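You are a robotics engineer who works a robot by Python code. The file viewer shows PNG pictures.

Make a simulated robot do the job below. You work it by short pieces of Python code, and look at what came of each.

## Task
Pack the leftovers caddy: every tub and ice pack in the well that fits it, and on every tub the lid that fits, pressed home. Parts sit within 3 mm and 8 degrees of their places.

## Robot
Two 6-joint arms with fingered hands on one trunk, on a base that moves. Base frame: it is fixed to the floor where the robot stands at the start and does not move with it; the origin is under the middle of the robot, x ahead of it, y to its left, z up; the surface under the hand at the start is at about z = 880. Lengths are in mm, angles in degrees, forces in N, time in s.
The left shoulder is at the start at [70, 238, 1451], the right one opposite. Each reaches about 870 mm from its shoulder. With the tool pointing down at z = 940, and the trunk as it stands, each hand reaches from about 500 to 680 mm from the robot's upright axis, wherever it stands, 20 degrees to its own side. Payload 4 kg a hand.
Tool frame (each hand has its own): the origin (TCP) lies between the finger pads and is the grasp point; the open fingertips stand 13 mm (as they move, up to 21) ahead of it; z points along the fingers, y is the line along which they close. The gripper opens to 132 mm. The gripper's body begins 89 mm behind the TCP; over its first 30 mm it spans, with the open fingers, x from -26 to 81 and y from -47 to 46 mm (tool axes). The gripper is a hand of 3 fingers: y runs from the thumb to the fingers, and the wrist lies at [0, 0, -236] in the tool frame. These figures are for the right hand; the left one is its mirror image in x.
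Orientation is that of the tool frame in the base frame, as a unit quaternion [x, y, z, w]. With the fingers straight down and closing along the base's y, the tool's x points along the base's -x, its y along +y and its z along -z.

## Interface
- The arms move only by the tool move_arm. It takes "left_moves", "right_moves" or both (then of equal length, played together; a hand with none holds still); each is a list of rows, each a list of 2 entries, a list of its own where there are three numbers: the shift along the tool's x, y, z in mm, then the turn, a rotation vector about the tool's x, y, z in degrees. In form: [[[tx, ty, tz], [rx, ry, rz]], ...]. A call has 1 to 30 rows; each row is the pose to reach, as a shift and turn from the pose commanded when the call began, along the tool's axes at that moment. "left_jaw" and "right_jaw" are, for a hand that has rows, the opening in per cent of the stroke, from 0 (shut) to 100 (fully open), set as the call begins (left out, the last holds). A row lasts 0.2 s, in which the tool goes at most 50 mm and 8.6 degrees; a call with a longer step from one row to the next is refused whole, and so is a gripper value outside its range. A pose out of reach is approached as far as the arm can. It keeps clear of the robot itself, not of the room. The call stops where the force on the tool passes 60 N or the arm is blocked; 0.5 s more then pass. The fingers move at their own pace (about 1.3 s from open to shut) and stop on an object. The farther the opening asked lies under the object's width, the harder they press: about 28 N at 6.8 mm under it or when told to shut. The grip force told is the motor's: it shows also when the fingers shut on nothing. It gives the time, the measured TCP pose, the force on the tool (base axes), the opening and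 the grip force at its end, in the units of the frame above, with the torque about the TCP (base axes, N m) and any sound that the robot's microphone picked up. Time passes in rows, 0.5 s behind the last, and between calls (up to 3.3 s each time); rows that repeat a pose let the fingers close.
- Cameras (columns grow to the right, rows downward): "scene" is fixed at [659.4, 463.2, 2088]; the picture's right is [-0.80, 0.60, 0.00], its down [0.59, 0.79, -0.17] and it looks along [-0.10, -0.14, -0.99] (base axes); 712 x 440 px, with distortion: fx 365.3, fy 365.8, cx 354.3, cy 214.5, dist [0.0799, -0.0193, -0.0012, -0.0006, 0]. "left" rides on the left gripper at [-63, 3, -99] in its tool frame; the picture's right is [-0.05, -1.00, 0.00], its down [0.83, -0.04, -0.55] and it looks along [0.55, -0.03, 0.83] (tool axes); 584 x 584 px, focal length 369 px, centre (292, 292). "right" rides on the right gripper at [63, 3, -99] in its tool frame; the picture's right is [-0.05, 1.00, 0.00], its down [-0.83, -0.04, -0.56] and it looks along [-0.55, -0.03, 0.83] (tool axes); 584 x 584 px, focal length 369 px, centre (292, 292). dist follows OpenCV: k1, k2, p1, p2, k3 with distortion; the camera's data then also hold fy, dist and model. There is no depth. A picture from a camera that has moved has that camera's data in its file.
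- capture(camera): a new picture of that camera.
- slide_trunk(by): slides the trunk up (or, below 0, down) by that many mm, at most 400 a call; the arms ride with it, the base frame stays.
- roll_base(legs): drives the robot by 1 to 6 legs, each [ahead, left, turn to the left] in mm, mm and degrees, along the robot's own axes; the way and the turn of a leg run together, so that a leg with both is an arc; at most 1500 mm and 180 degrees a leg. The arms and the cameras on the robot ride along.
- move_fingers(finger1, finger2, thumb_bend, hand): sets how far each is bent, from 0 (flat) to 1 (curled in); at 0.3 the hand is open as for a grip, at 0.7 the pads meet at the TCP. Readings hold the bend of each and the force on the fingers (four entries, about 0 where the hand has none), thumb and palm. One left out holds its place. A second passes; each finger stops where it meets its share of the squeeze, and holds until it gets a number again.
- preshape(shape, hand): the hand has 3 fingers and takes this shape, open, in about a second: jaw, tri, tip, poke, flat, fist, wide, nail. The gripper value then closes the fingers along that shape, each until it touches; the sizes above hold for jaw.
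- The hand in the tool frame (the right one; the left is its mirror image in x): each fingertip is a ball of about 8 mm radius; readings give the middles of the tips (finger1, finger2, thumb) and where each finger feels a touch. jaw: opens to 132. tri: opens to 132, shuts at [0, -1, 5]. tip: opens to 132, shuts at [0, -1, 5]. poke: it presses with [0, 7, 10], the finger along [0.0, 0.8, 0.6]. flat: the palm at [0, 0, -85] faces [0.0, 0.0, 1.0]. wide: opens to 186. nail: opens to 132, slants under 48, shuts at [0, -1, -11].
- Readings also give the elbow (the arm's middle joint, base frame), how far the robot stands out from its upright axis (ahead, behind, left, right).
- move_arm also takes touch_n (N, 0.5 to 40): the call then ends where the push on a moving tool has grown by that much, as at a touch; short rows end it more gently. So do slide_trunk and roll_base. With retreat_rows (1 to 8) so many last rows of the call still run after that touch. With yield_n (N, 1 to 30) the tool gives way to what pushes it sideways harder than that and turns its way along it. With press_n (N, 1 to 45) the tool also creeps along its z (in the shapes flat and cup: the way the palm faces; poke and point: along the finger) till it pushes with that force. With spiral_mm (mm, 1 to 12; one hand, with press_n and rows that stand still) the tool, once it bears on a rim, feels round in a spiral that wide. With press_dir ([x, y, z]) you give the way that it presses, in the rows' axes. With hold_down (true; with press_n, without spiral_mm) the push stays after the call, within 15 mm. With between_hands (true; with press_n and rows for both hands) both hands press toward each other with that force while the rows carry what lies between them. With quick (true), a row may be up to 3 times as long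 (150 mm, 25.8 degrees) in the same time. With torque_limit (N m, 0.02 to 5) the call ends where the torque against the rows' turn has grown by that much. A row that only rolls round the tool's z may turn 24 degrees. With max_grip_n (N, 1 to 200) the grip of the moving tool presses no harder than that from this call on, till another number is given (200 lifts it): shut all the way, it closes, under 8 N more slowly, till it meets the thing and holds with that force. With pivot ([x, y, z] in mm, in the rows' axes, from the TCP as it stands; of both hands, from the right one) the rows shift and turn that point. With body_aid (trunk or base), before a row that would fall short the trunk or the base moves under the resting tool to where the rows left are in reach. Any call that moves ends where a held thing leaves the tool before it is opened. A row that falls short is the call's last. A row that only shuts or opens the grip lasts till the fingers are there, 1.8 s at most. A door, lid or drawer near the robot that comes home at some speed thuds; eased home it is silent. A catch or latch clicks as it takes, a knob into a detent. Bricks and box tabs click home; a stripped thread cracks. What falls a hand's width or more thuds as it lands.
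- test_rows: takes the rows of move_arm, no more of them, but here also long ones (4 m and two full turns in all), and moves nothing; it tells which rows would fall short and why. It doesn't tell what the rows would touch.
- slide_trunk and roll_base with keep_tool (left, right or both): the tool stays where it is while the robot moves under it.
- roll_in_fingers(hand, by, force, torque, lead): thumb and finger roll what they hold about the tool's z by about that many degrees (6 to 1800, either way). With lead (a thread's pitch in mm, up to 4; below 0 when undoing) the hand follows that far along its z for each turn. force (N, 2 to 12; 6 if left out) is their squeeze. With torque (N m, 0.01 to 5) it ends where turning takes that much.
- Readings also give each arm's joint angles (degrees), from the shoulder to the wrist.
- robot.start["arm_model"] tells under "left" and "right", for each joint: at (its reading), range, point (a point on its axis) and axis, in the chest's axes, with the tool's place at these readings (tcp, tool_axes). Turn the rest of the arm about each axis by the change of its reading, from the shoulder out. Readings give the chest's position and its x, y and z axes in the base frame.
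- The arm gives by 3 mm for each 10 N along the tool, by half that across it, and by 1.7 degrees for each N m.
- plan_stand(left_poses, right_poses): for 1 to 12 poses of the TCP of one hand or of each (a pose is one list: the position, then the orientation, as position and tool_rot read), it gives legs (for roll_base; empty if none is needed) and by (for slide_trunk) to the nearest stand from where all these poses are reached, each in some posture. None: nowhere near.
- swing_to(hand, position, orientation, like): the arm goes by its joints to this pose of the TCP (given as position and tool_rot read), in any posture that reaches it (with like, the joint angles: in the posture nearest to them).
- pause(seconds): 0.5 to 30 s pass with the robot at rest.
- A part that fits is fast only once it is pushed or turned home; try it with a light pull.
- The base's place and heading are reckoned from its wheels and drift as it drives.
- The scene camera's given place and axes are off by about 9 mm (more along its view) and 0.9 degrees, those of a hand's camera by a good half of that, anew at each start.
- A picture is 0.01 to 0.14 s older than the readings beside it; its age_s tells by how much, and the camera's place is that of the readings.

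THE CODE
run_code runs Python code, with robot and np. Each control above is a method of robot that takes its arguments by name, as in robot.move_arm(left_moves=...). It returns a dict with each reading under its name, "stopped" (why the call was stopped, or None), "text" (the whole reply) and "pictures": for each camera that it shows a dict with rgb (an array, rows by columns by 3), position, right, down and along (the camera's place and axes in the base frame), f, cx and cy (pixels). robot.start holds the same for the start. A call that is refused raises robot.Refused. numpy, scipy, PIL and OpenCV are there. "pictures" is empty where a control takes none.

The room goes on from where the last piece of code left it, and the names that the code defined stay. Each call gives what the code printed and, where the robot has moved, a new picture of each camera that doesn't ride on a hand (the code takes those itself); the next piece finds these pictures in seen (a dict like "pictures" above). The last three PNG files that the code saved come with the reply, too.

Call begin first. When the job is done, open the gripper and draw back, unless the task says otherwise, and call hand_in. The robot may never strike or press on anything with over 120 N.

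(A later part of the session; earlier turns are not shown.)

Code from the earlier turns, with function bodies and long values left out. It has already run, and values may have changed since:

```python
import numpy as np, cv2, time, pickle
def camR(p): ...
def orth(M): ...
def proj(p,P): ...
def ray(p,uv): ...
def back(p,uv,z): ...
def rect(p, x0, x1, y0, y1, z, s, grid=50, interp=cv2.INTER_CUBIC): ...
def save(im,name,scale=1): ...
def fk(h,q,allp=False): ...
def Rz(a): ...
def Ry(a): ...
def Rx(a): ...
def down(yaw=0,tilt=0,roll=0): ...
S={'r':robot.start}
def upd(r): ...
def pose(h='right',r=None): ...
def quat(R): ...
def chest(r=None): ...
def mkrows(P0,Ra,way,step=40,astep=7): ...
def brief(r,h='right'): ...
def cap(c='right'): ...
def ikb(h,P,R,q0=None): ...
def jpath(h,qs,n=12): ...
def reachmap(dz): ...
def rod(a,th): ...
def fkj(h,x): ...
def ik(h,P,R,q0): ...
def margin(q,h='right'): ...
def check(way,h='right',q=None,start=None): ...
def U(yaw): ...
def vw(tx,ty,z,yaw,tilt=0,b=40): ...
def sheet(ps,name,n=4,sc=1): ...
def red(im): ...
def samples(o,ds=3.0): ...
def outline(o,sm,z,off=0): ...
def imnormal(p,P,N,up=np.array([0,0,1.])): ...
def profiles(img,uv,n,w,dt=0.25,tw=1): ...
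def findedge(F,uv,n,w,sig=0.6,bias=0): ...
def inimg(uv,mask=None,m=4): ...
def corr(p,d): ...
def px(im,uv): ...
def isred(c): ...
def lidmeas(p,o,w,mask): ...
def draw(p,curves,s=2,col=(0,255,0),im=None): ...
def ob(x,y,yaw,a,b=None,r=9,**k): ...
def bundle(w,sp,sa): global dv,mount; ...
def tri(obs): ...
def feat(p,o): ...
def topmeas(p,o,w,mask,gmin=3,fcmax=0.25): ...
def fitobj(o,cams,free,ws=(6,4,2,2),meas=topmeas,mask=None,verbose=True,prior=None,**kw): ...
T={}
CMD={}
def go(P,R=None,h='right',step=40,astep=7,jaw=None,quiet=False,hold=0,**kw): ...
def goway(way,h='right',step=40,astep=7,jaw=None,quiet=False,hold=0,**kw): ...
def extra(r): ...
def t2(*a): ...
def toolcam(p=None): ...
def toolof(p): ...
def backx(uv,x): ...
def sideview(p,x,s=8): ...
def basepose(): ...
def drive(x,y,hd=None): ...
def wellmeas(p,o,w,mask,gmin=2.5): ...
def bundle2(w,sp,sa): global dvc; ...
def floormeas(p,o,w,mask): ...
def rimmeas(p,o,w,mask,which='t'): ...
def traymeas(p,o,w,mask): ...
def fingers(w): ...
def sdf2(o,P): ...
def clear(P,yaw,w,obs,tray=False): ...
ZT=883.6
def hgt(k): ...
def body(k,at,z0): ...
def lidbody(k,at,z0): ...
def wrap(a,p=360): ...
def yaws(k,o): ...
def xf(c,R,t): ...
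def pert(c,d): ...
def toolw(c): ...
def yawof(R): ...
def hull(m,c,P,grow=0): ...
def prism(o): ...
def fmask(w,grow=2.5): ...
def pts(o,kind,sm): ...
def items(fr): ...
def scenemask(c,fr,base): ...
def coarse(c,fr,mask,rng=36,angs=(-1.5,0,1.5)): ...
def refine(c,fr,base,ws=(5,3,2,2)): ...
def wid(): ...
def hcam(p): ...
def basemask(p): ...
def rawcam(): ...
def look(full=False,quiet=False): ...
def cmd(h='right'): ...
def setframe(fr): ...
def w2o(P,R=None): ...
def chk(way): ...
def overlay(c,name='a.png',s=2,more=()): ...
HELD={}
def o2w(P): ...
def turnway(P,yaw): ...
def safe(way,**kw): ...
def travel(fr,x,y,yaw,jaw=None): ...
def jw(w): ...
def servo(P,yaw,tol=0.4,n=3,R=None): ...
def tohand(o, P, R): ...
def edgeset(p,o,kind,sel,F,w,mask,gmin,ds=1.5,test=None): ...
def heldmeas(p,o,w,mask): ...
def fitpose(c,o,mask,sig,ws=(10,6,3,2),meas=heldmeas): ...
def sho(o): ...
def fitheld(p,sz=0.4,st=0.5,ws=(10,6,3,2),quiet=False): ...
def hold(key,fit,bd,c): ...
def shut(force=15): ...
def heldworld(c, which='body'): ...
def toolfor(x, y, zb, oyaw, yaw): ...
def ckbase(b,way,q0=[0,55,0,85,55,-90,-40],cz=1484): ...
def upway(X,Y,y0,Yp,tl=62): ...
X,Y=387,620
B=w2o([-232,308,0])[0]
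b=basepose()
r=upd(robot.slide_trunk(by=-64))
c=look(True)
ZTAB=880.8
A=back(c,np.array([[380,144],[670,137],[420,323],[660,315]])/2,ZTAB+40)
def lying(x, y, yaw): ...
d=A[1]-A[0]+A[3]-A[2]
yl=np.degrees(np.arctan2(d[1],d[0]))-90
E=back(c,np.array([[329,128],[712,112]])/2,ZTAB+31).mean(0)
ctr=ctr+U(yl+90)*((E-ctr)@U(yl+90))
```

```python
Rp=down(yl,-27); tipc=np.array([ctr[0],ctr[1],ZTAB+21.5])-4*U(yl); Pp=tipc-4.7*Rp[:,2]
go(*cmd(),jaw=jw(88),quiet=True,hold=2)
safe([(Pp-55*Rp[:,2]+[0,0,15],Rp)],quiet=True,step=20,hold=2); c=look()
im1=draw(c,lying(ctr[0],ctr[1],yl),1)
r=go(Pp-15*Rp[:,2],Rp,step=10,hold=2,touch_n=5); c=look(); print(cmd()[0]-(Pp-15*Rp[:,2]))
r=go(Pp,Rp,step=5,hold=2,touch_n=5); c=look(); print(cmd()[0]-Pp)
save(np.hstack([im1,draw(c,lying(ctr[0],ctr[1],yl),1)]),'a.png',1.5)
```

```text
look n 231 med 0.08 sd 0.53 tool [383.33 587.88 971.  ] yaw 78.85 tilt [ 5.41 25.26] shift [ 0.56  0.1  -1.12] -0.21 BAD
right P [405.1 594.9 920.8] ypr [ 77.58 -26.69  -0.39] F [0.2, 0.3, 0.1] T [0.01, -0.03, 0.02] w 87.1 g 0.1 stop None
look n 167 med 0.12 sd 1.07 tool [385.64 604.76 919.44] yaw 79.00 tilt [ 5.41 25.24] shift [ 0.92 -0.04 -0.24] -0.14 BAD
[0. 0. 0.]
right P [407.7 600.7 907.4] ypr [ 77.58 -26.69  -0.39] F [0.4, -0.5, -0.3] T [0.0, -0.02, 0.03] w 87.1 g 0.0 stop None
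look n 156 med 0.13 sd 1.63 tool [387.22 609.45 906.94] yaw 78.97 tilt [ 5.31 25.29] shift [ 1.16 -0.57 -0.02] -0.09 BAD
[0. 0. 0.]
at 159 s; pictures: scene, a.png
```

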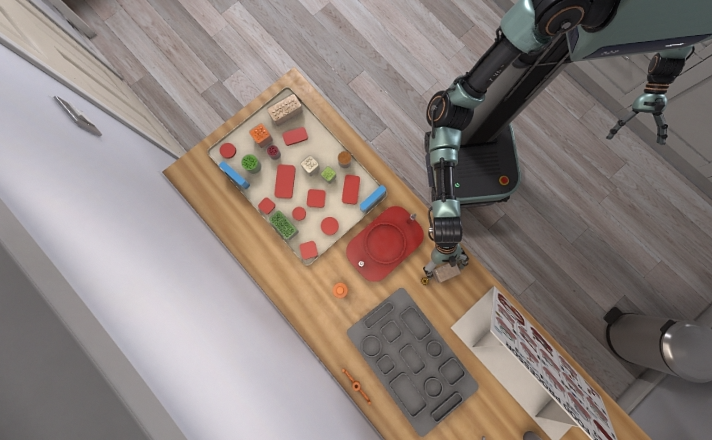

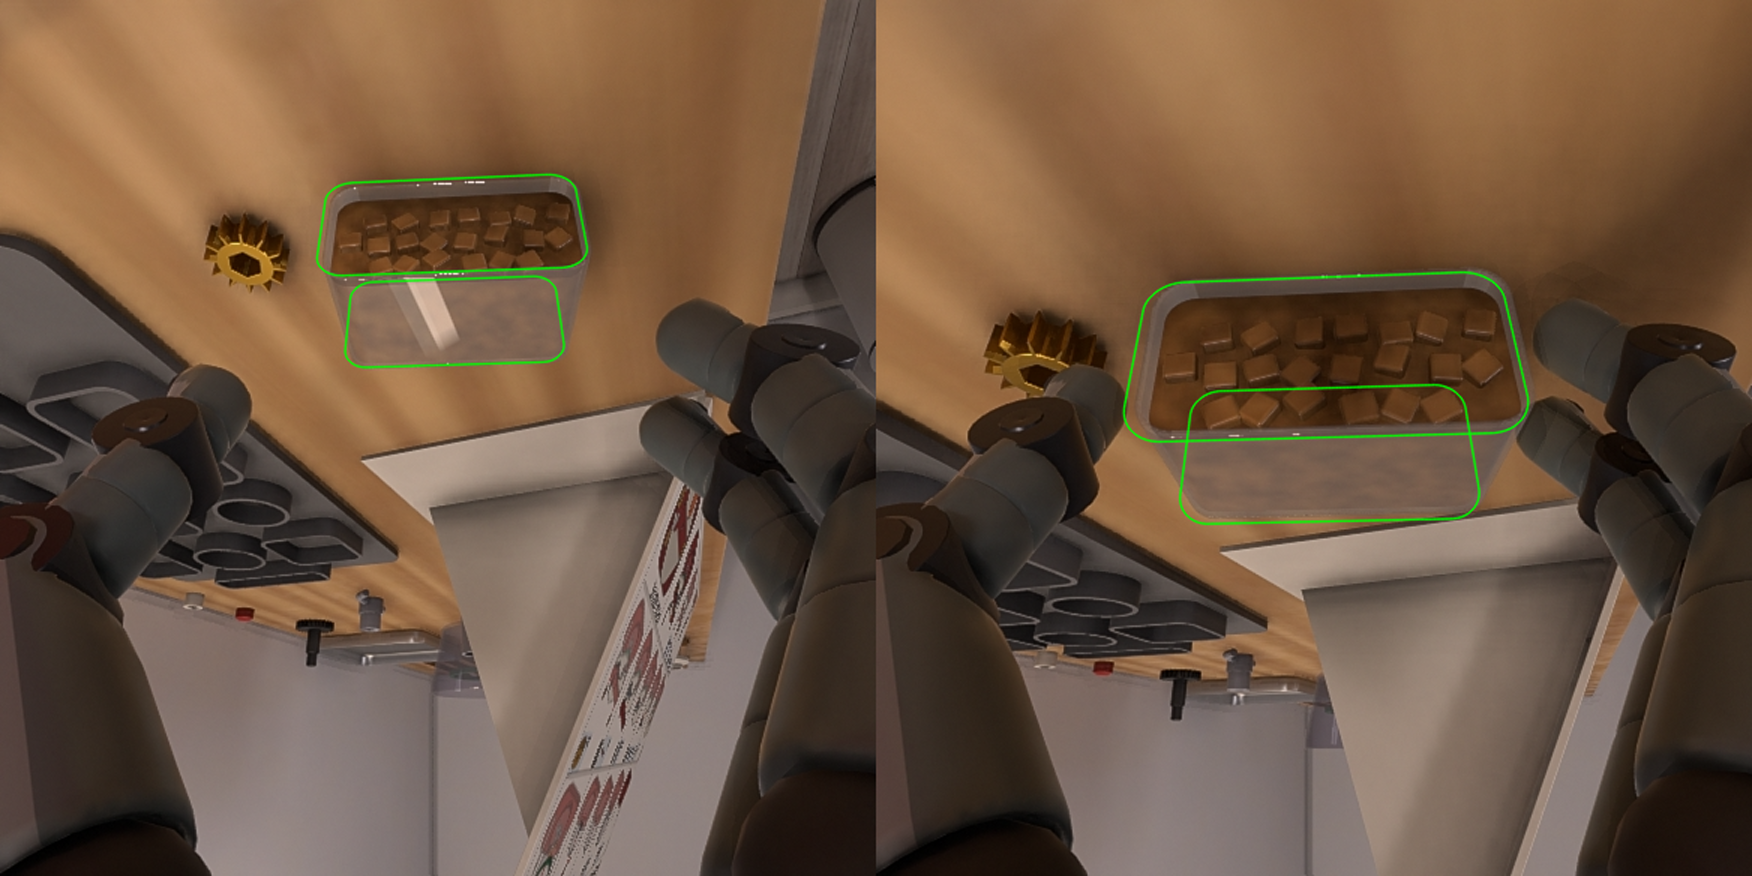

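```python
def track(a,b,box):
    x0,y0,x1,y1=box; A=cv2.cvtColor(a,cv2.COLOR_RGB2GRAY).astype(np.float32); Bm=cv2.cvtColor(b,cv2.COLOR_RGB2GRAY).astype(np.float32)
    Wm=np.array([[1,0,x0],[0,1,y0]],np.float32)
    try: cc,Wm=cv2.findTransformECC(A[y0:y1,x0:x1],Bm,Wm,cv2.MOTION_AFFINE,(3,100,1e-6),None,3)
    except Exception as e: return 'lost'
    ctr=np.array([(x1-x0)/2,(y1-y0)/2,1]); return 'shift %s scale %.4f %.4f rot %.2f cc %.2f'%(Wm@ctr-ctr[:2]-[x0,y0],Wm[0,0],Wm[1,1],np.degrees(Wm[1,0]),cc)
shut(25); a0=cap()['rgb']; box=(200,200,410,285)
P,R=cmd(); r=go(P+[0,0,5],R,step=2,hold=2); a1=cap()['rgb']; print(track(a0,a1,box))
for i in range(3):
    r=upd(robot.pause(seconds=4)); a2=cap()['rgb']; print(track(a1,a2,box),r['right_grip_width'],r['right_finger forces'],r['right_fingertips'],r['right_wrist_force'])
save(np.hstack([a0,a2]),'a.png',1.5)
```

```text
right P [407.7 600.6 907.1] ypr [ 77.58 -26.69  -0.39] F [1.0, -0.8, 0.0] T [0.01, -0.02, -0.03] w 69.1 g 25.5 stop None
   fingers [11.9, 11.8, 0.0, 0.0, 23.9, 0.0] [[12.8, 41.7, 4.7], [-12.1, 41.7, 4.5], [-0.7, -45.4, 3.5]]
right P [406.9 600.9 910.6] ypr [ 77.58 -26.69  -0.39] F [-0.2, -0.4, -0.7] T [-0.01, -0.01, 0.0] w 69.1 g 24.9 stop None
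shift [0.02 0.03] scale 0.9996 1.0010 rot 0.00 cc 0.99
shift [0.02 0.01] scale 1.0000 0.9963 rot -0.02 cc 1.00 69.1 [11.8, 12.0, 0.0, 0.0, 23.9, 0.0] [[12.8, 41.7, 4.7], [-12.1, 41.7, 4.5], [-0.7, -45.4, 3.5]] [0.9, 0.3, 0.0]
shift [0.02 0.01] scale 0.9998 0.9965 rot -0.02 cc 1.00 69.1 [11.9, 12.0, 0.0, 0.1, 23.9, 0.0] [[12.8, 41.7, 4.7], [-12.1, 41.7, 4.5], [-0.7, -45.4, 3.5]] [-0.2, 0.3, -2.1]
shift [0.02 0.01] scale 1.0000 0.9965 rot -0.02 cc 1.00 69.1 [11.9, 12.0, 0.0, 0.1, 23.9, 0.0] [[12.8, 41.7, 4.7], [-12.1, 41.7, 4.5], [-0.7, -45.4, 3.5]] [0.5, 0.1, -0.3]
at 174 s; pictures: scene, a.png
```

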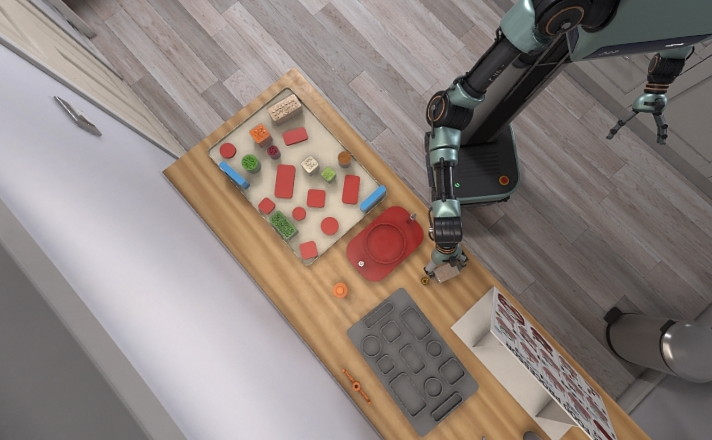

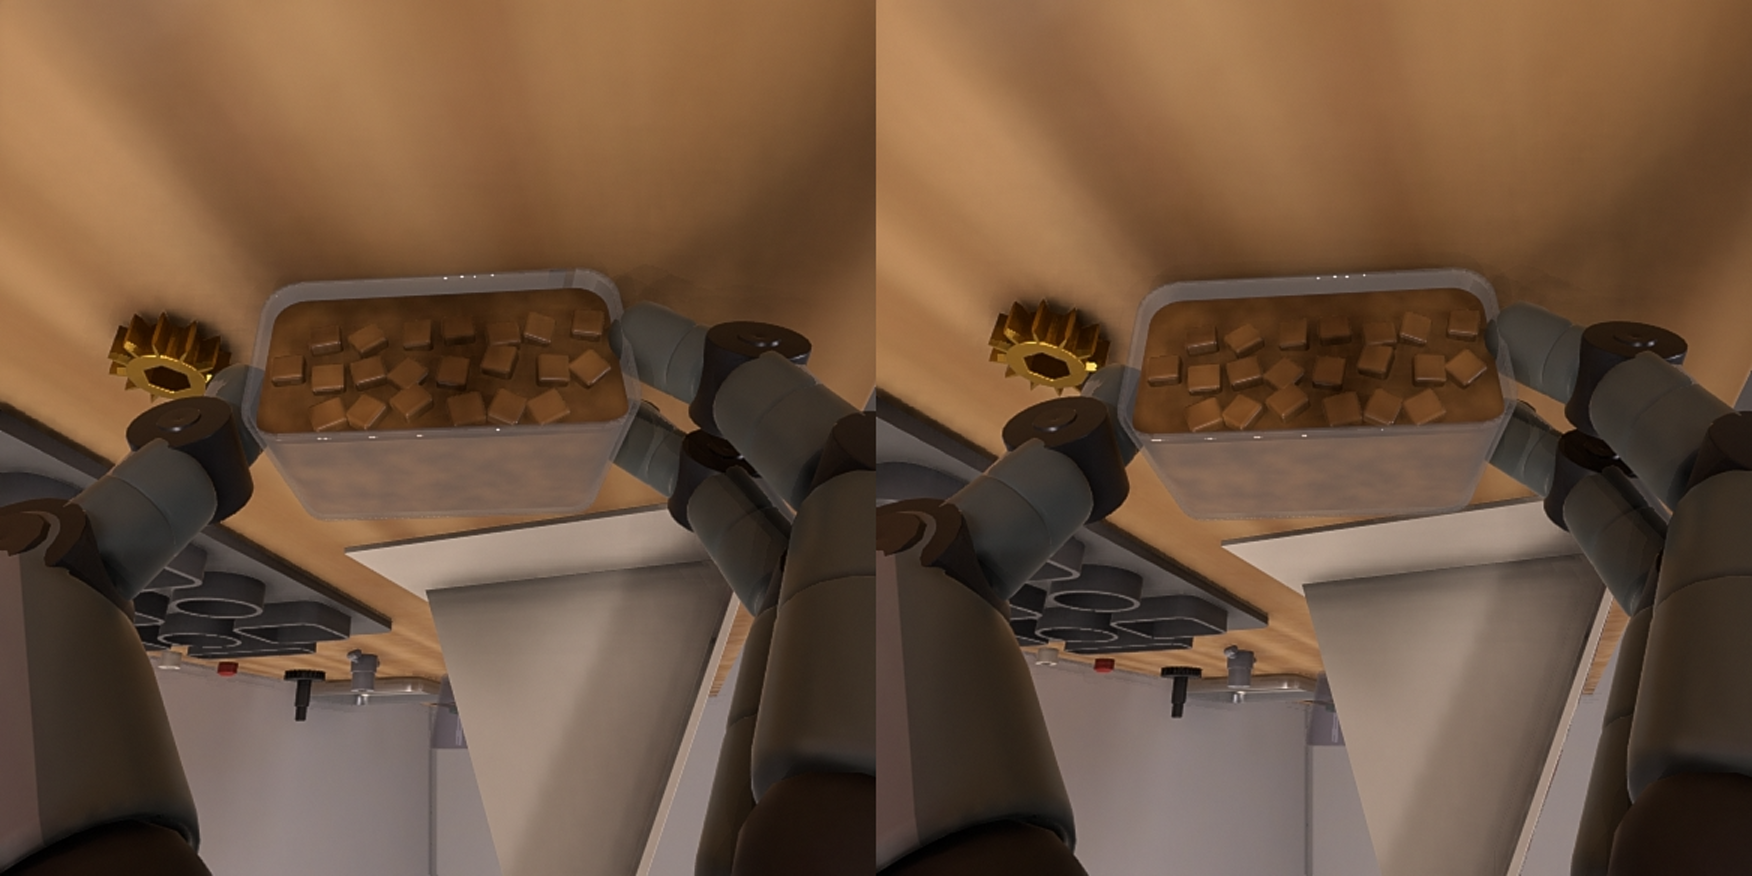

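```python
X,Y=385,630; Yp=-145
stages=[[([Pp[0],Pp[1],940],Rp)],[([X,Y,945],down(yl,0))],[([X,Y,940],down(10)),([X,Y,940],down(-60))],[([X,Y,940],down(Yp,0))],[([X,Y,935],down(Yp,63))]]
print(chk(sum(stages,[])+[([X,Y,907],down(Yp,63))]))
for s_ in stages:
    r=safe(s_,quiet=True,step=12,astep=5,hold=1); a2=cap()['rgb']; print(track(a1,a2,box),r['right_grip_width'],r['right_finger forces'],r['right_fingertips'])
save(a2,'a.png',1.5)
```

```text
[(46, [11, 29, 83, 38, -69, -112]), (21, [35, 17, 58, 13, -94, -116]), (21, [35, 16, 57, 13, -93, -48]), (22, [35, 16, 57, 13, -93, 22]), (22, [35, 16, 57, 13, -93, 107]), (28, [-3, 8, 87, -38, -33, 144]), (22, [-2, 8, 81, -44, -29, 150])]
shift [-0.04  0.09] scale 0.9983 0.9925 rot -0.01 cc 0.90 69.1 [12.0, 12.0, 0.1, 0.1, 23.9, 0.0] [[12.8, 41.7, 4.7], [-12.1, 41.7, 4.5], [-0.7, -45.4, 3.5]]
shift [-0.1 -0.3] scale 0.9986 0.9932 rot 0.03 cc 0.69 69.0 [11.9, 11.8, 0.0, 0.1, 23.8, 0.0] [[12.8, 41.7, 4.7], [-12.1, 41.7, 4.5], [-0.7, -45.4, 3.5]]
shift [-0.5 -0.2] scale 0.9960 1.0041 rot 0.05 cc 0.69 69.0 [11.9, 11.9, 0.1, 0.0, 23.9, 0.0] [[12.8, 41.7, 4.7], [-12.1, 41.7, 4.5], [-0.7, -45.4, 3.5]]
shift [ 0.17 -0.03] scale 0.9987 0.9984 rot 0.13 cc 0.70 69.0 [11.9, 11.9, 0.1, 0.0, 23.8, 0.0] [[12.8, 41.7, 4.7], [-12.1, 41.7, 4.5], [-0.7, -45.4, 3.5]]
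shift [ 0.74 -1.46] scale 0.9971 0.9667 rot -0.06 cc 0.57 69.0 [11.9, 11.9, 0.1, 0.0, 23.8, 0.1] [[12.8, 41.7, 4.7], [-12.1, 41.7, 4.5], [-0.7, -45.4, 3.5]]
at 191 s; pictures: scene, a.png
```

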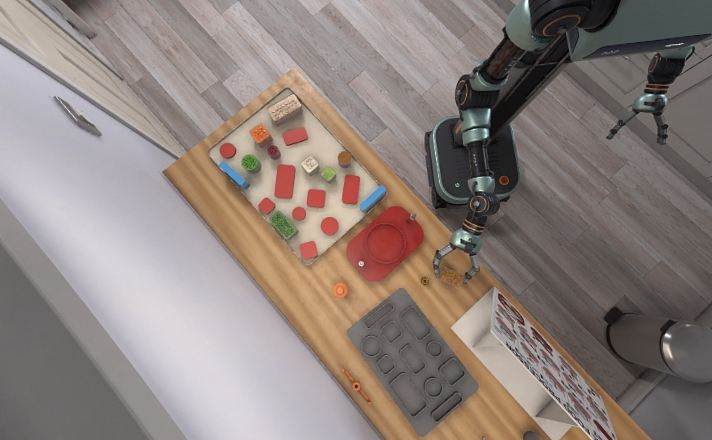

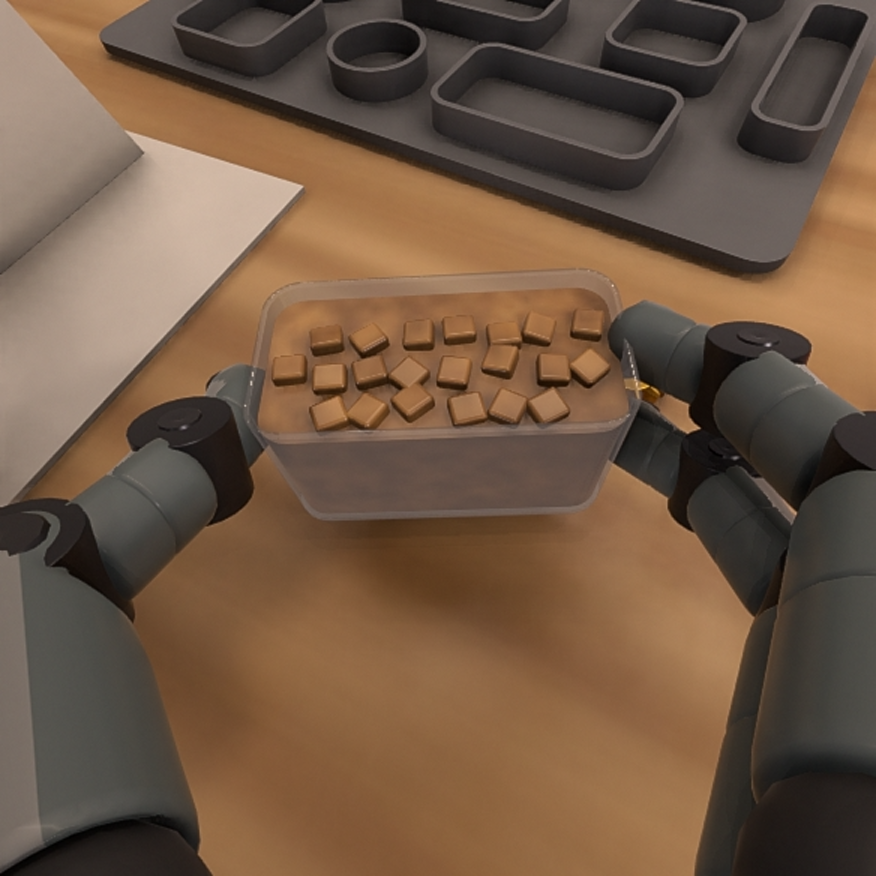

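```python
Rq=down(Yp,63)
r=go([X,Y,913],Rq,step=8,hold=1)
r=go([X,Y,903],Rq,step=1.5,touch_n=3); print(cmd()[0])
r=go(*cmd(),jaw=jw(96),hold=2)
P,R=cmd(); safe([(P+[0,0,45]-15*R[:,2],R)],step=12,quiet=True)
safe([([X,Y,985],down(Yp,0)),([X,Y,985],down(-55,0))],quiet=True,hold=2,jaw=100)
c=look(); save(c['rgb'],'a.png',2)
```

```text
right P [406.8 619.8 913.4] ypr [-146.02   62.93    0.48] F [0.5, -0.4, -0.6] T [0.03, 0.03, 0.01] w 69.0 g 25.1 stop None
right P [407.1 618.9 909.9] ypr [-146.47   63.28   -0.1 ] F [0.6, -0.3, -0.2] T [0.08, 0.02, 0.01] w 69.0 g 24.9 stop stopped in row 6 (right hand): the force on the tool changed by as much as was asked; the commanded pose now lies on the row's line, as far along as the tool got
   > stopped in row 6 (right hand): the force on the tool changed by as much as was asked; the commanded pose now lies on the row's line, as far along as the tool got
[386.48 627.15 909.42]
right P [405.9 617.7 909. ] ypr [-146.13   63.23    0.24] F [-1.1, -0.3, -0.3] T [0.02, 0.01, -0.02] w 93.8 g 0.1 stop None
look n 0 med 9.00 sd 9.00 tool [386.65 632.03 986.61] yaw -55.08 tilt [ 0.07 -0.38] shift [0. 0. 0.] 0.00 BAD
at 203 s; pictures: scene, a.png
```

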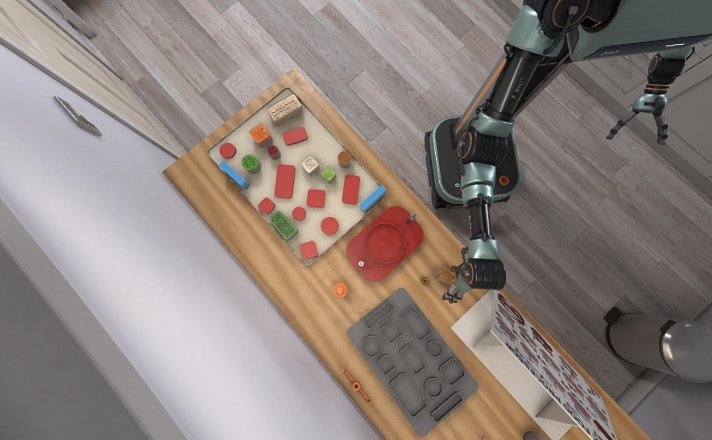

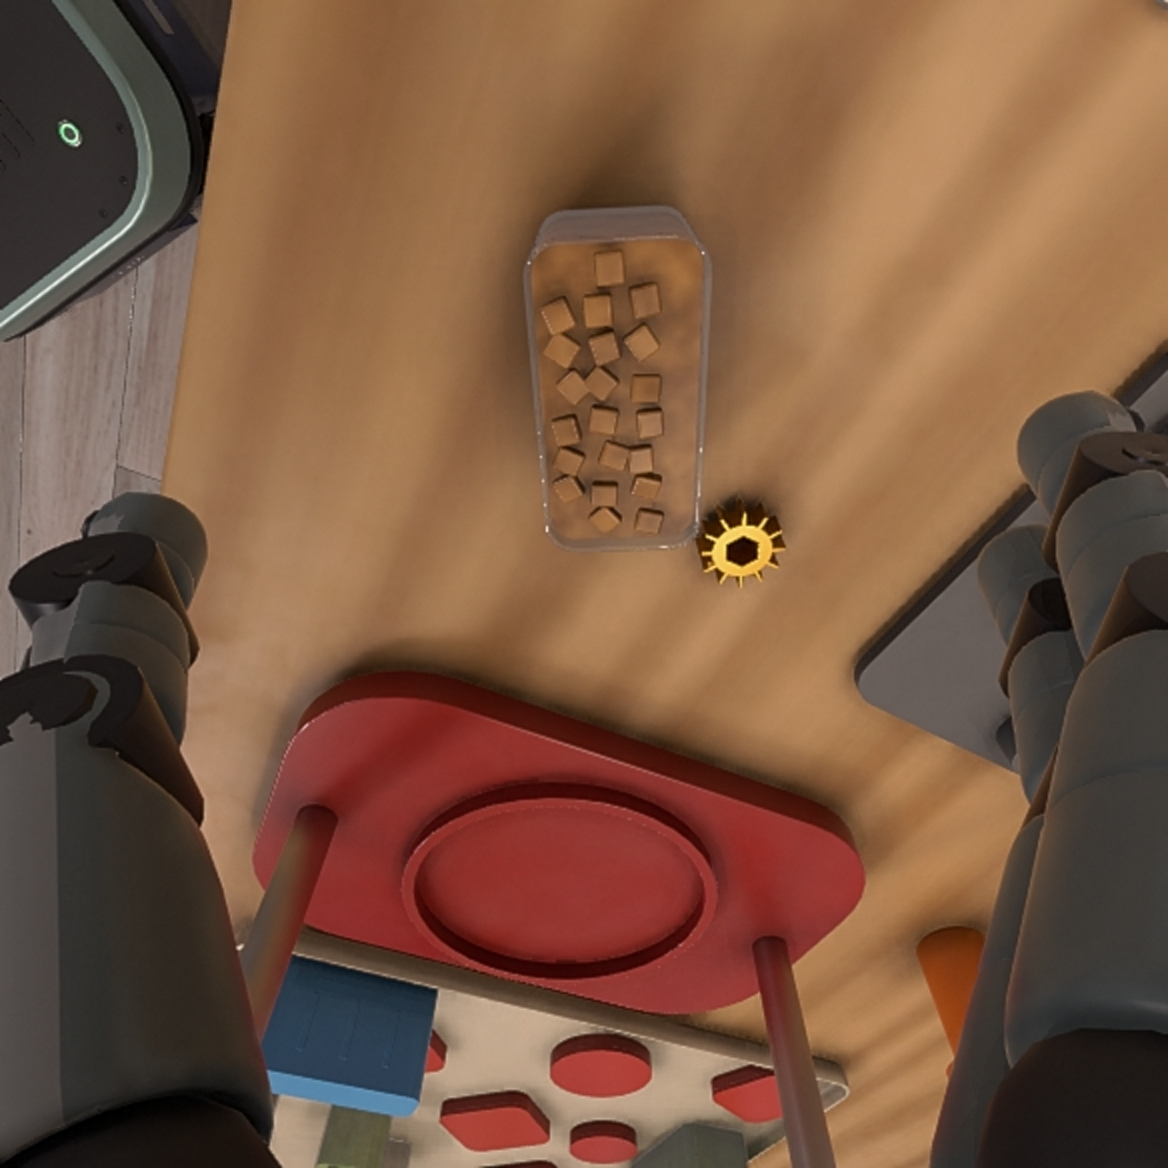

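```python
q=dict(T['rS'],x=385,y=630,yaw=-55,zt=T['rS']['zt']-ZT+ZTAB,zb=ZTAB,a=72.2,b=37.17); P_=back(c,np.array([620,390])/2,q['zt']); 
P2=back(c,np.array([[618,238],[622,540]])/2,q['zt']).mean(0); q.update(x=P2[0],y=P2[1])
print(fitpose(c,q,fmask(wid()),dict(x=5,y=5,yaw=5)),sho(q))
r=upd(robot.slide_trunk(by=63)); CMD.clear()
c=travel('caddy',q['x'],q['y'],35); overlay(c)
safe(turnway([q['x'],q['y'],975],q['yaw']),quiet=True,hold=2,jaw=jw(56)); c=rawcam()[1]; CMD['right']=toolw(c)
print(fitpose(c,q,fmask(wid()),dict(x=5,y=5,yaw=5)),sho(q)); save(draw(c,[pts(q,'t',samples(q,1))],1.5),'b.png')
```

```text
(134, 0.17030617008984866, {'x': 0.07, 'y': 0.07, 'yaw': 0.18}) x 392.42 y 633.37 zt 918.53 yaw -54.94 tx 0.00 ty 0.00
base [-101.8, 241.6, 90.1] stop None
base [-117.9, 214.6, 90.1] stop None
look n 461 med 0.04 sd 0.27 tool [ 395.08  639.98 1109.9 ] yaw 64.57 tilt [0.03 0.08] shift [ 9.44 -3.78 -1.2 ] -0.91 
(45, 0.3714271191919746, {'x': 0.25, 'y': 0.22, 'yaw': 0.83}) x 389.29 y 631.96 zt 918.53 yaw -54.58 tx 0.00 ty 0.00
at 216 s; pictures: scene, a.png, b.png
```

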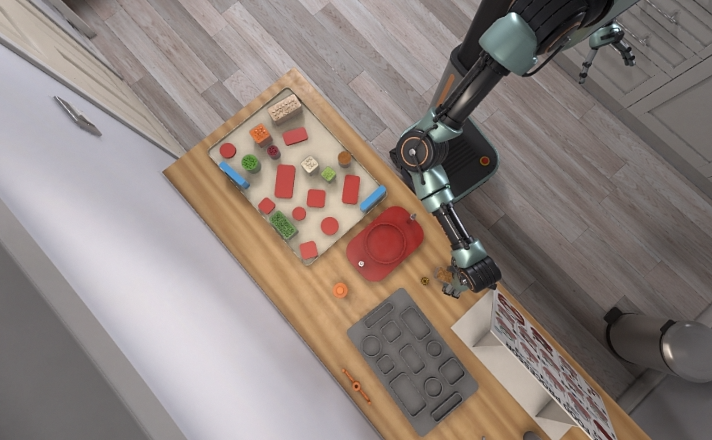

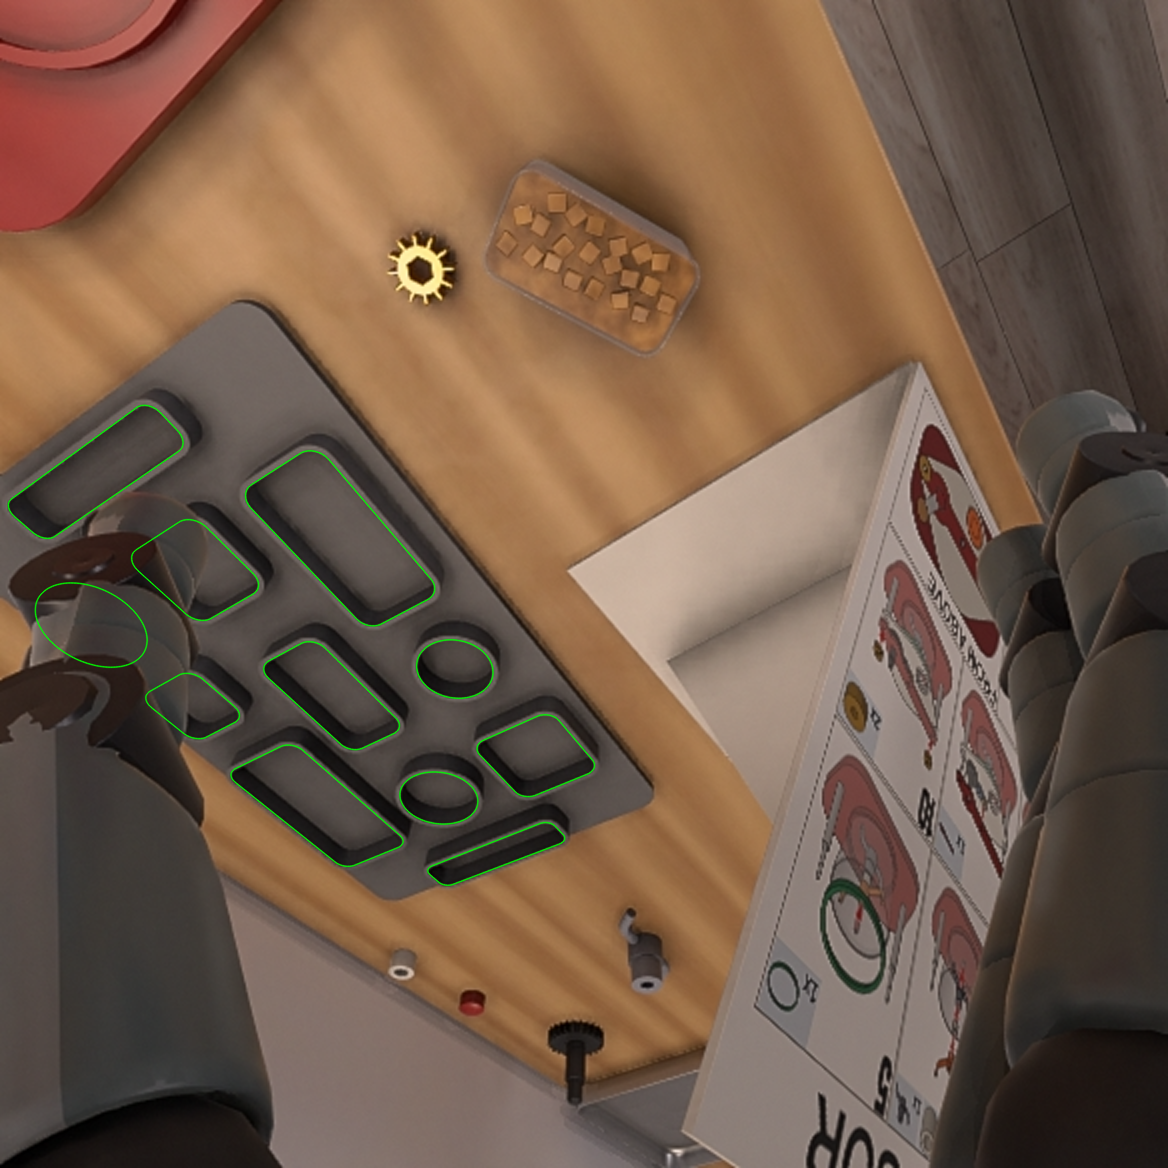

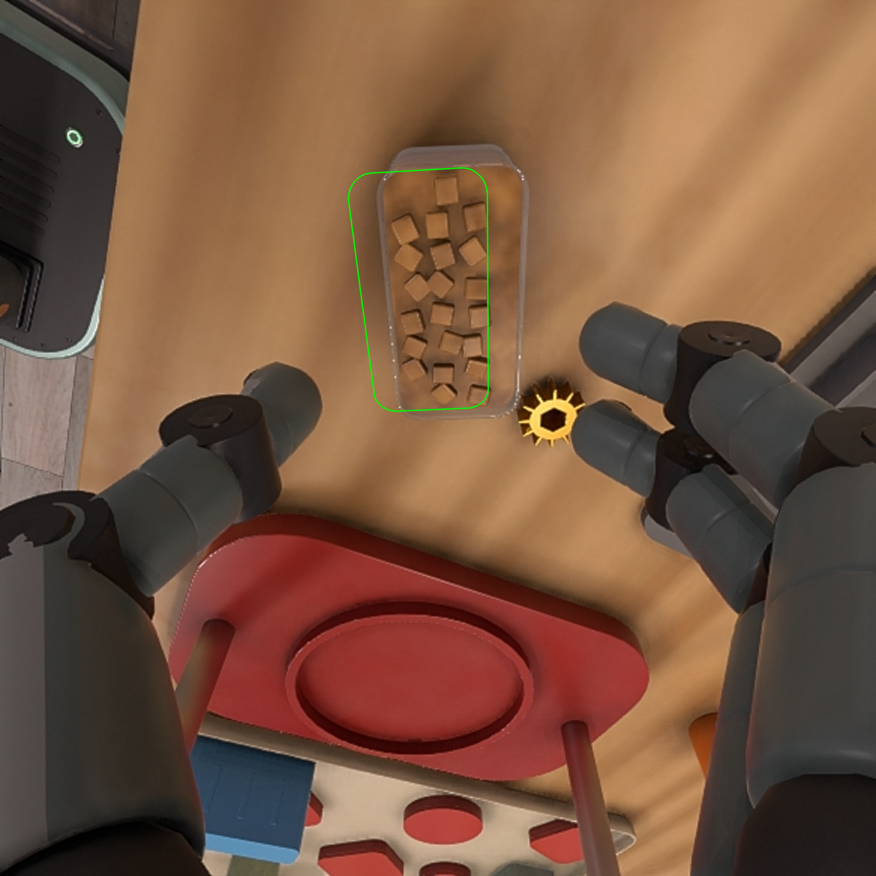

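```python
P2=back(c,np.array([[452,168],[458,410]])/1.5,q['zt']).mean(0); q.update(x=P2[0],y=P2[1])
print(fitpose(c,q,fmask(wid()),dict(x=5,y=5,yaw=5),ws=(5,3,2)),sho(q))
bd=body('rS',q,ZTAB)
safe([([q['x'],q['y'],945],down(q['yaw']))],quiet=True,hold=2,step=15); c=rawcam()[1]; CMD['right']=toolw(c)
print(fitpose(c,q,fmask(wid()),dict(x=5,y=5,yaw=5),ws=(5,3,2)),sho(q)); bd=body('rS',q,ZTAB)
im1=draw(c,[pts(q,'t',samples(q,1))],1.5)
r=go([q['x'],q['y'],bd['zt']-13],down(q['yaw']),hold=2,step=5,touch_n=4); c=rawcam()[1]
print(fitpose(c,q,fmask(wid()),dict(x=5,y=5,yaw=5),ws=(5,3,2)),sho(q),toolw(c)[0]); bd=body('rS',q,ZTAB)
save(np.hstack([im1,draw(c,[pts(q,'t',samples(q,1))],1.5)]),'a.png')
```

```text
(132, 0.28611540114126527, {'x': 0.1, 'y': 0.11, 'yaw': 0.27}) x 396.63 y 637.14 zt 918.53 yaw -55.20 tx 0.00 ty 0.00
(113, 0.3857294004695374, {'x': 0.16, 'y': 0.2, 'yaw': 0.31}) x 396.75 y 636.02 zt 918.53 yaw -55.13 tx 0.00 ty 0.00
right P [404.4 628.9 911.1] ypr [-56.05   0.21   0.15] F [-0.4, 0.2, 0.2] T [0.01, 0.02, 0.02] w 55.8 g 0.1 stop None
(110, 0.6022491772117629, {'x': 0.23, 'y': 0.3, 'yaw': 0.39}) x 395.54 y 636.97 zt 918.53 yaw -55.22 tx 0.00 ty 0.00 [394.69 636.42 910.5 ]
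at 219 s; pictures: scene, a.png
```

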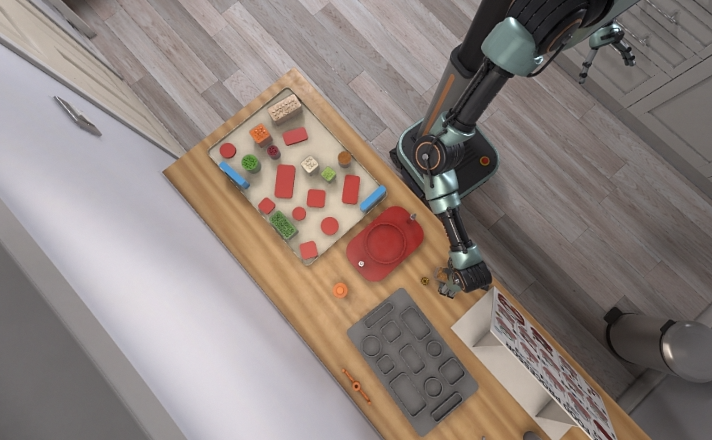

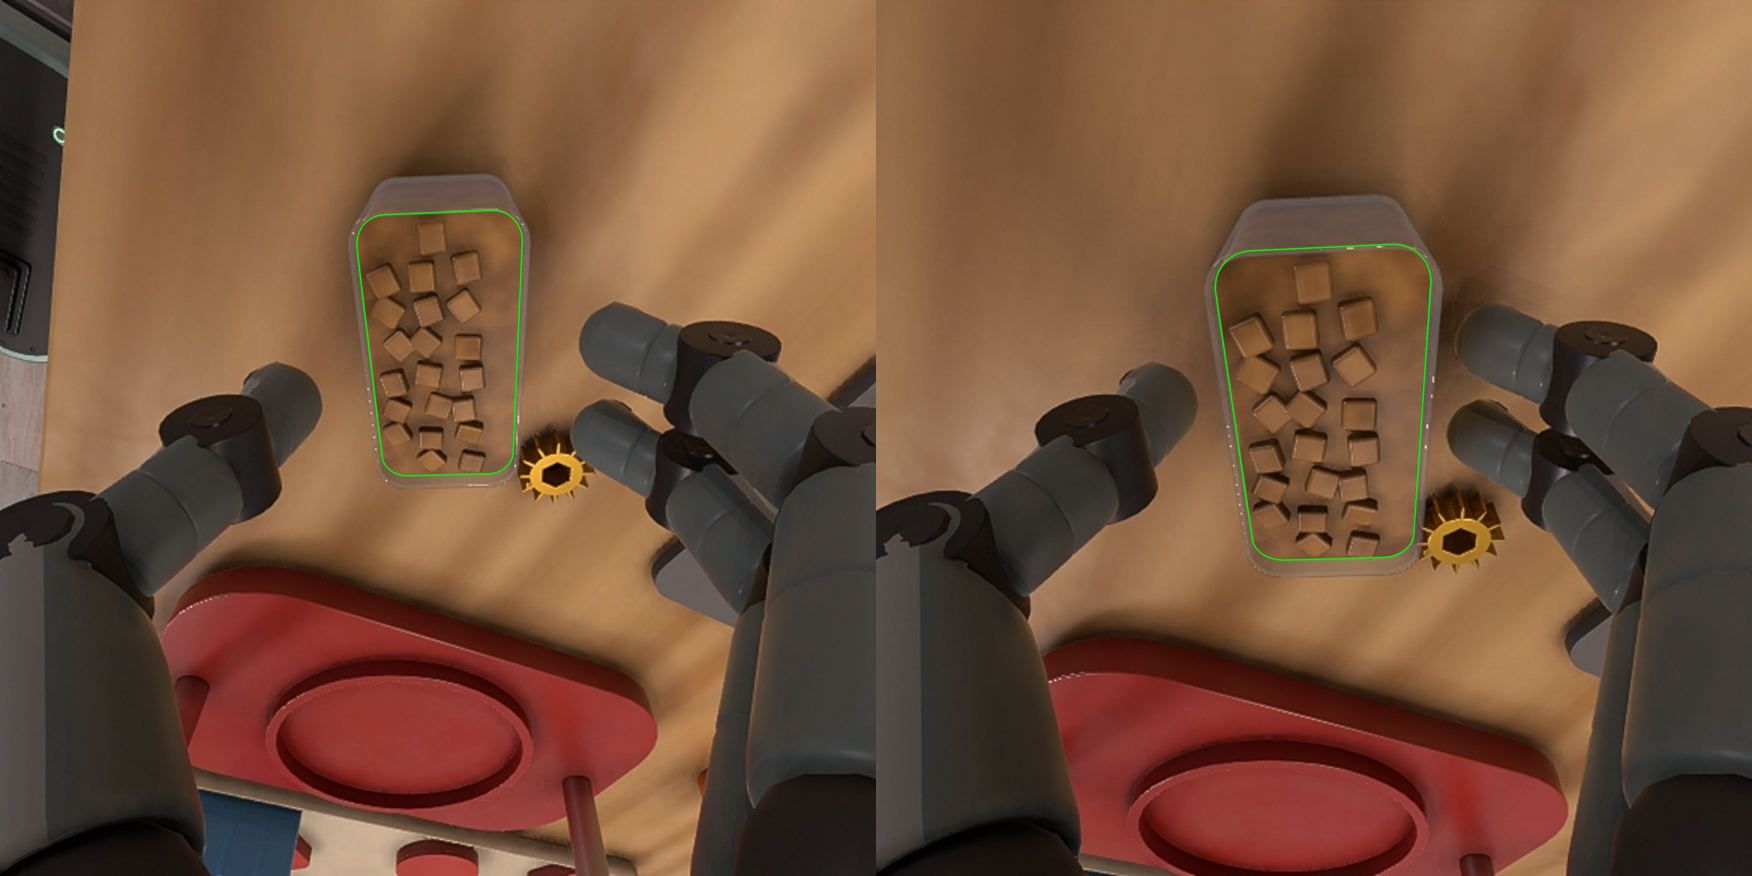

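```python
shut(22); hold('rS',q,bd,c); print('pred',sho(HELD['fit'])); p=cap(); fitheld(p,sz=1.5,st=0.3)
P,R=cmd(); go(P+[0,0,35],R,step=10,hold=1); safe(turnway(cmd()[0],93),quiet=True,hold=1); p=cap(); fitheld(p,sz=1.5,st=0.3)
def dtest(ahead,left,**kw):
    t0=S['r']['time_s']; r=upd(robot.roll_base(legs=[[ahead,left,0]],**kw)); CMD.clear(); extra(r)
    print('drive',ahead,left,kw,'t %.1f'%(r['time_s']-t0),r['robot x, y, heading'],r['right_grip_width'],r['right_finger forces'],r['right_fingertips'])
    p=cap(); fitheld(p,sz=1.5,st=1); return r
r=dtest(0,-225,touch_n=20)
c=look(True); overlay(c)
```

```text
right P [404.6 628.7 910.9] ypr [-56.05   0.21   0.15] F [0.5, 0.2, -0.7] T [-0.02, -0.02, 0.01] w 35.9 g 21.7 stop None
   fingers [10.3, 10.3, 0.0, 0.0, 20.7, 0.0] [[12.2, 25.6, 5.5], [-12.2, 25.7, 5.1], [-0.4, -24.1, 3.6]]
pred x -0.01 y 1.01 zt 8.03 yaw 0.17 tx 0.01 ty -0.28
held x 0.57 y 1.02 zt 7.70 yaw 0.25 tx -0.05 ty -0.31 n 79 med 0.21 {'x': 0.22, 'y': 0.06, 'yaw': 0.16, 'zt': 0.24, 'tx': 0.29, 'ty': 0.25}
right P [406.4 629.5 945.3] ypr [-56.05   0.21   0.15] F [0.0, -0.6, -1.7] T [-0.01, 0.02, 0.02] w 35.9 g 22.1 stop None
held x 0.54 y 0.82 zt 7.57 yaw 0.24 tx -0.10 ty -0.35 n 76 med 0.16 {'x': 0.18, 'y': 0.05, 'yaw': 0.13, 'zt': 0.2, 'tx': 0.27, 'ty': 0.24}
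drive 0 -225 {'touch_n': 20} t 5.1 [104.3, 215.6, 90.1] 35.8 [10.6, 9.8, 0.1, 0.0, 20.4, 0.0] [[12.2, 25.6, 5.5], [-12.2, 25.7, 5.1], [-0.1, -25.2, 4.3]]
held x -0.25 y 1.96 zt 6.58 yaw 0.60 tx -0.80 ty -0.16 n 62 med 0.12 {'x': 0.18, 'y': 0.07, 'yaw': 0.14, 'zt': 0.22, 'tx': 0.67, 'ty': 0.32}
look n 383 med 0.08 sd 0.07 tool [621.2  638.24 943.39] yaw 92.87 tilt [-0.3  -0.01] shift [ 1.91  1.59 -0.53] 0.18
at 234 s; pictures: scene, a.png
```

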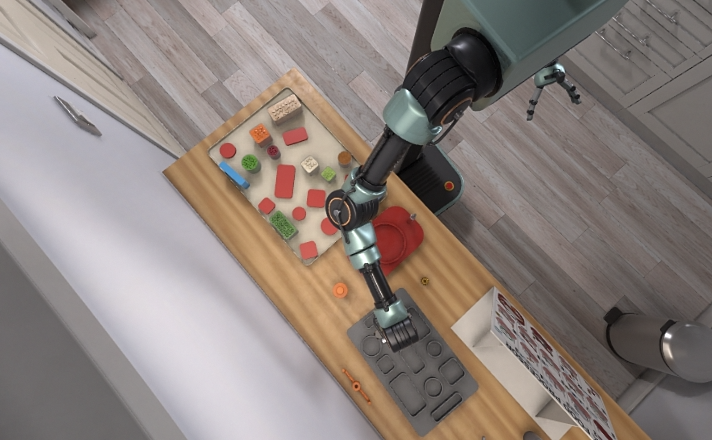

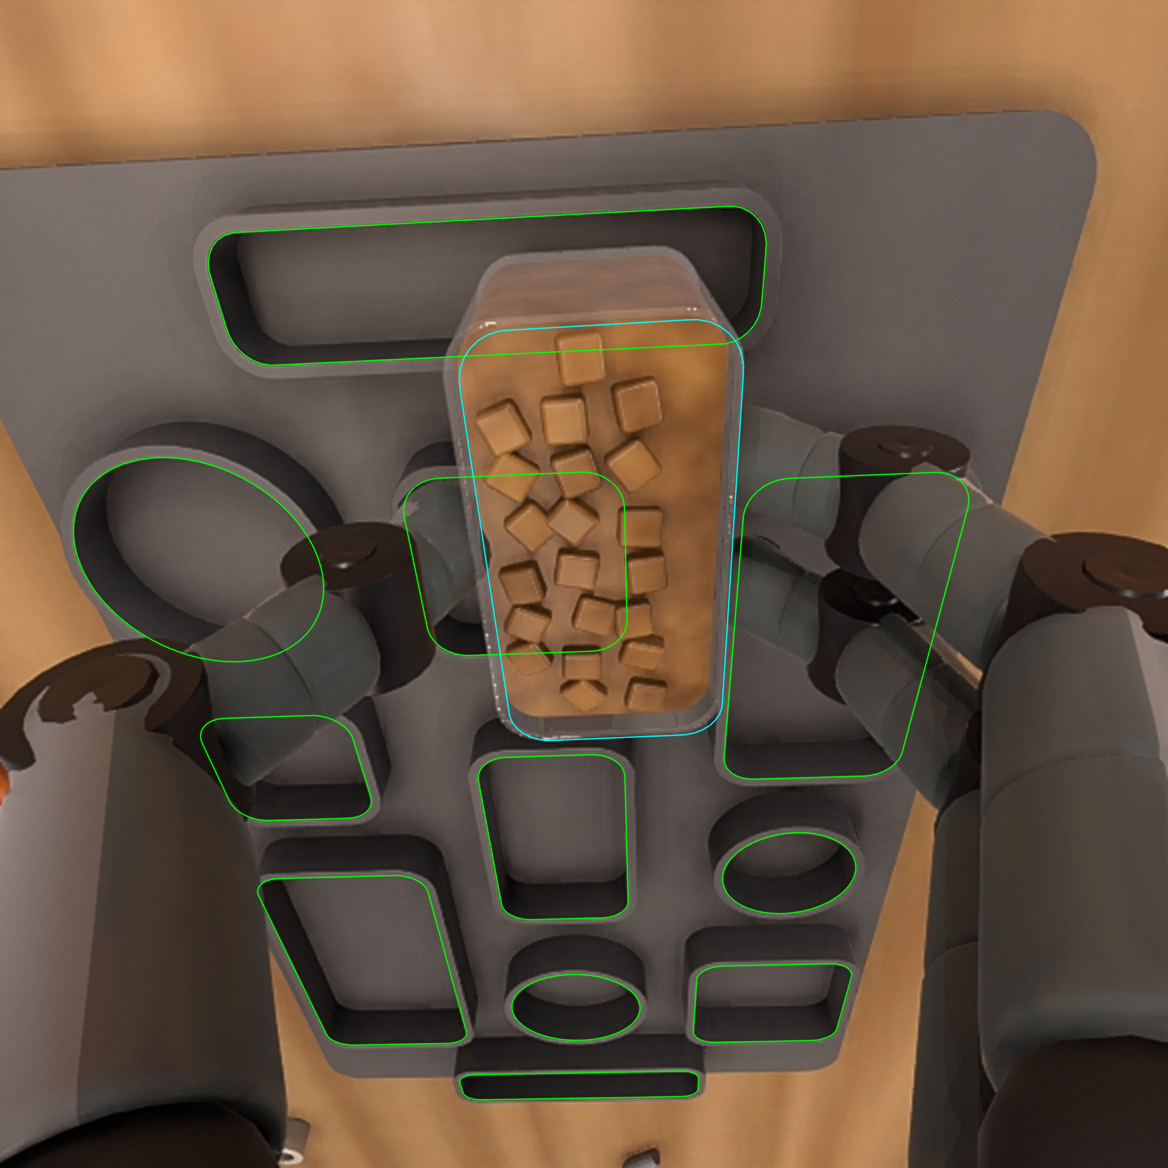

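```python
o=HELD['fit']; hc=hcam(c)
for z0 in (4,2,0,-2):
    oo=dict(o,zt=z0,zb=z0-38,x=0.5,y=1,tx=0,ty=0,yaw=0.3); n,med,sd=fitpose(hc,oo,fmask(wid(),1.0),dict(x=5,y=5,yaw=5,zt=3,tx=2,ty=2),(6,4,3,2)); print(z0,sho(oo),n,med)
    if z0==2: best=oo
b=dict(HELD['body']); b.update({f:best[f] for f in ('x','y','yaw','tx','ty')},zt=best['zt']+HELD['up']); b['zb']=b['zt']-42
save(draw(hc,[pts(best,'t',samples(best,1)),pts(b,'t',samples(b,1)),pts(b,'b',samples(b,1))],3)[300:1200,500:1300],'a.png')
print(S['r']['text'])
```

```text
4 x 0.38 y 0.72 zt 0.33 yaw 0.40 tx -1.22 ty 0.66 88 0.06663069341573852
2 x 0.38 y 0.72 zt 0.32 yaw 0.40 tx -1.22 ty 0.65 88 0.06719355642928784
0 x 0.39 y 0.71 zt 0.31 yaw 0.40 tx -1.22 ty 0.64 88 0.06632610299130395
-2 x 0.39 y 0.71 zt 0.30 yaw 0.40 tx -1.22 ty 0.63 88 0.06956613899196092
time_s: 233.5
left_position: [-243.5, 383.0, 867.5]
left_tool_rot: [-0.48, 0.749, 0.34, 0.304]
left_wrist_force: [0.4, 0.5, 0.4]
left_ft_torque: [0.01, -0.01, -0.03]
left_grip_width: 131.8
left_finger_force: 0.1
left_shape: jaw
left_bend: [0.3, 0.3, 0.3]
left_finger forces: [0.0, 0.0, 0.1, 0.0, 0.0, 0.0]
left_fingertips: [[-12.1, 74.0, 4.6], [12.3, 73.7, 4.4], [-0.5, -74.8, 4.3]]
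left_joint angles: [-55.6, 22.3, 0.0, 86.0, 0.8, 25.0, 89.4]
left_elbow: [-250.4, 57.1, 1289.9]
right_position: [629.8, 629.2, 944.0]
right_tool_rot: [0.72, -0.694, -0.002, 0.001]
right_wrist_force: [-0.2, 0.8, -1.5]
right_ft_torque: [-0.03, -0.01, -0.02]
right_grip_width: 35.8
right_finger_force: 21.5
right_shape: jaw
right_bend: [0.59, 0.59, 0.6]
right_finger forces: [10.6, 9.8, 0.1, 0.0, 20.4, 0.0]
right_fingertips: [[12.2, 25.6, 5.5], [-12.2, 25.7, 5.1], [-0.1, -25.2, 4.3]]
right_touch: [[11.2, 21.2, 4.7], [-12.2, 20.4, 4.9], [-0.1, -19.1, 3.4]]
right_joint angles: [3.1, 42.2, 0.0, 74.8, 43.0, -81.9, -102.3]
right_elbow: [558.0, 328.7, 1247.6]
trunk travel left (down, up): [-929.0, 11.0]
robot x, y, heading: [104.3, 215.6, 90.1]
stands out: [457.0, 259.0, 432.0, 595.0]
chest position: [104.6, 215.8, 1482.3]
chest axes: [[-0.0012, 1.0, -0.0005], [-1.0, -0.0012, 0.0006], [0.0006, 0.0005, 1.0]]
at 234 s; pictures: a.png
```

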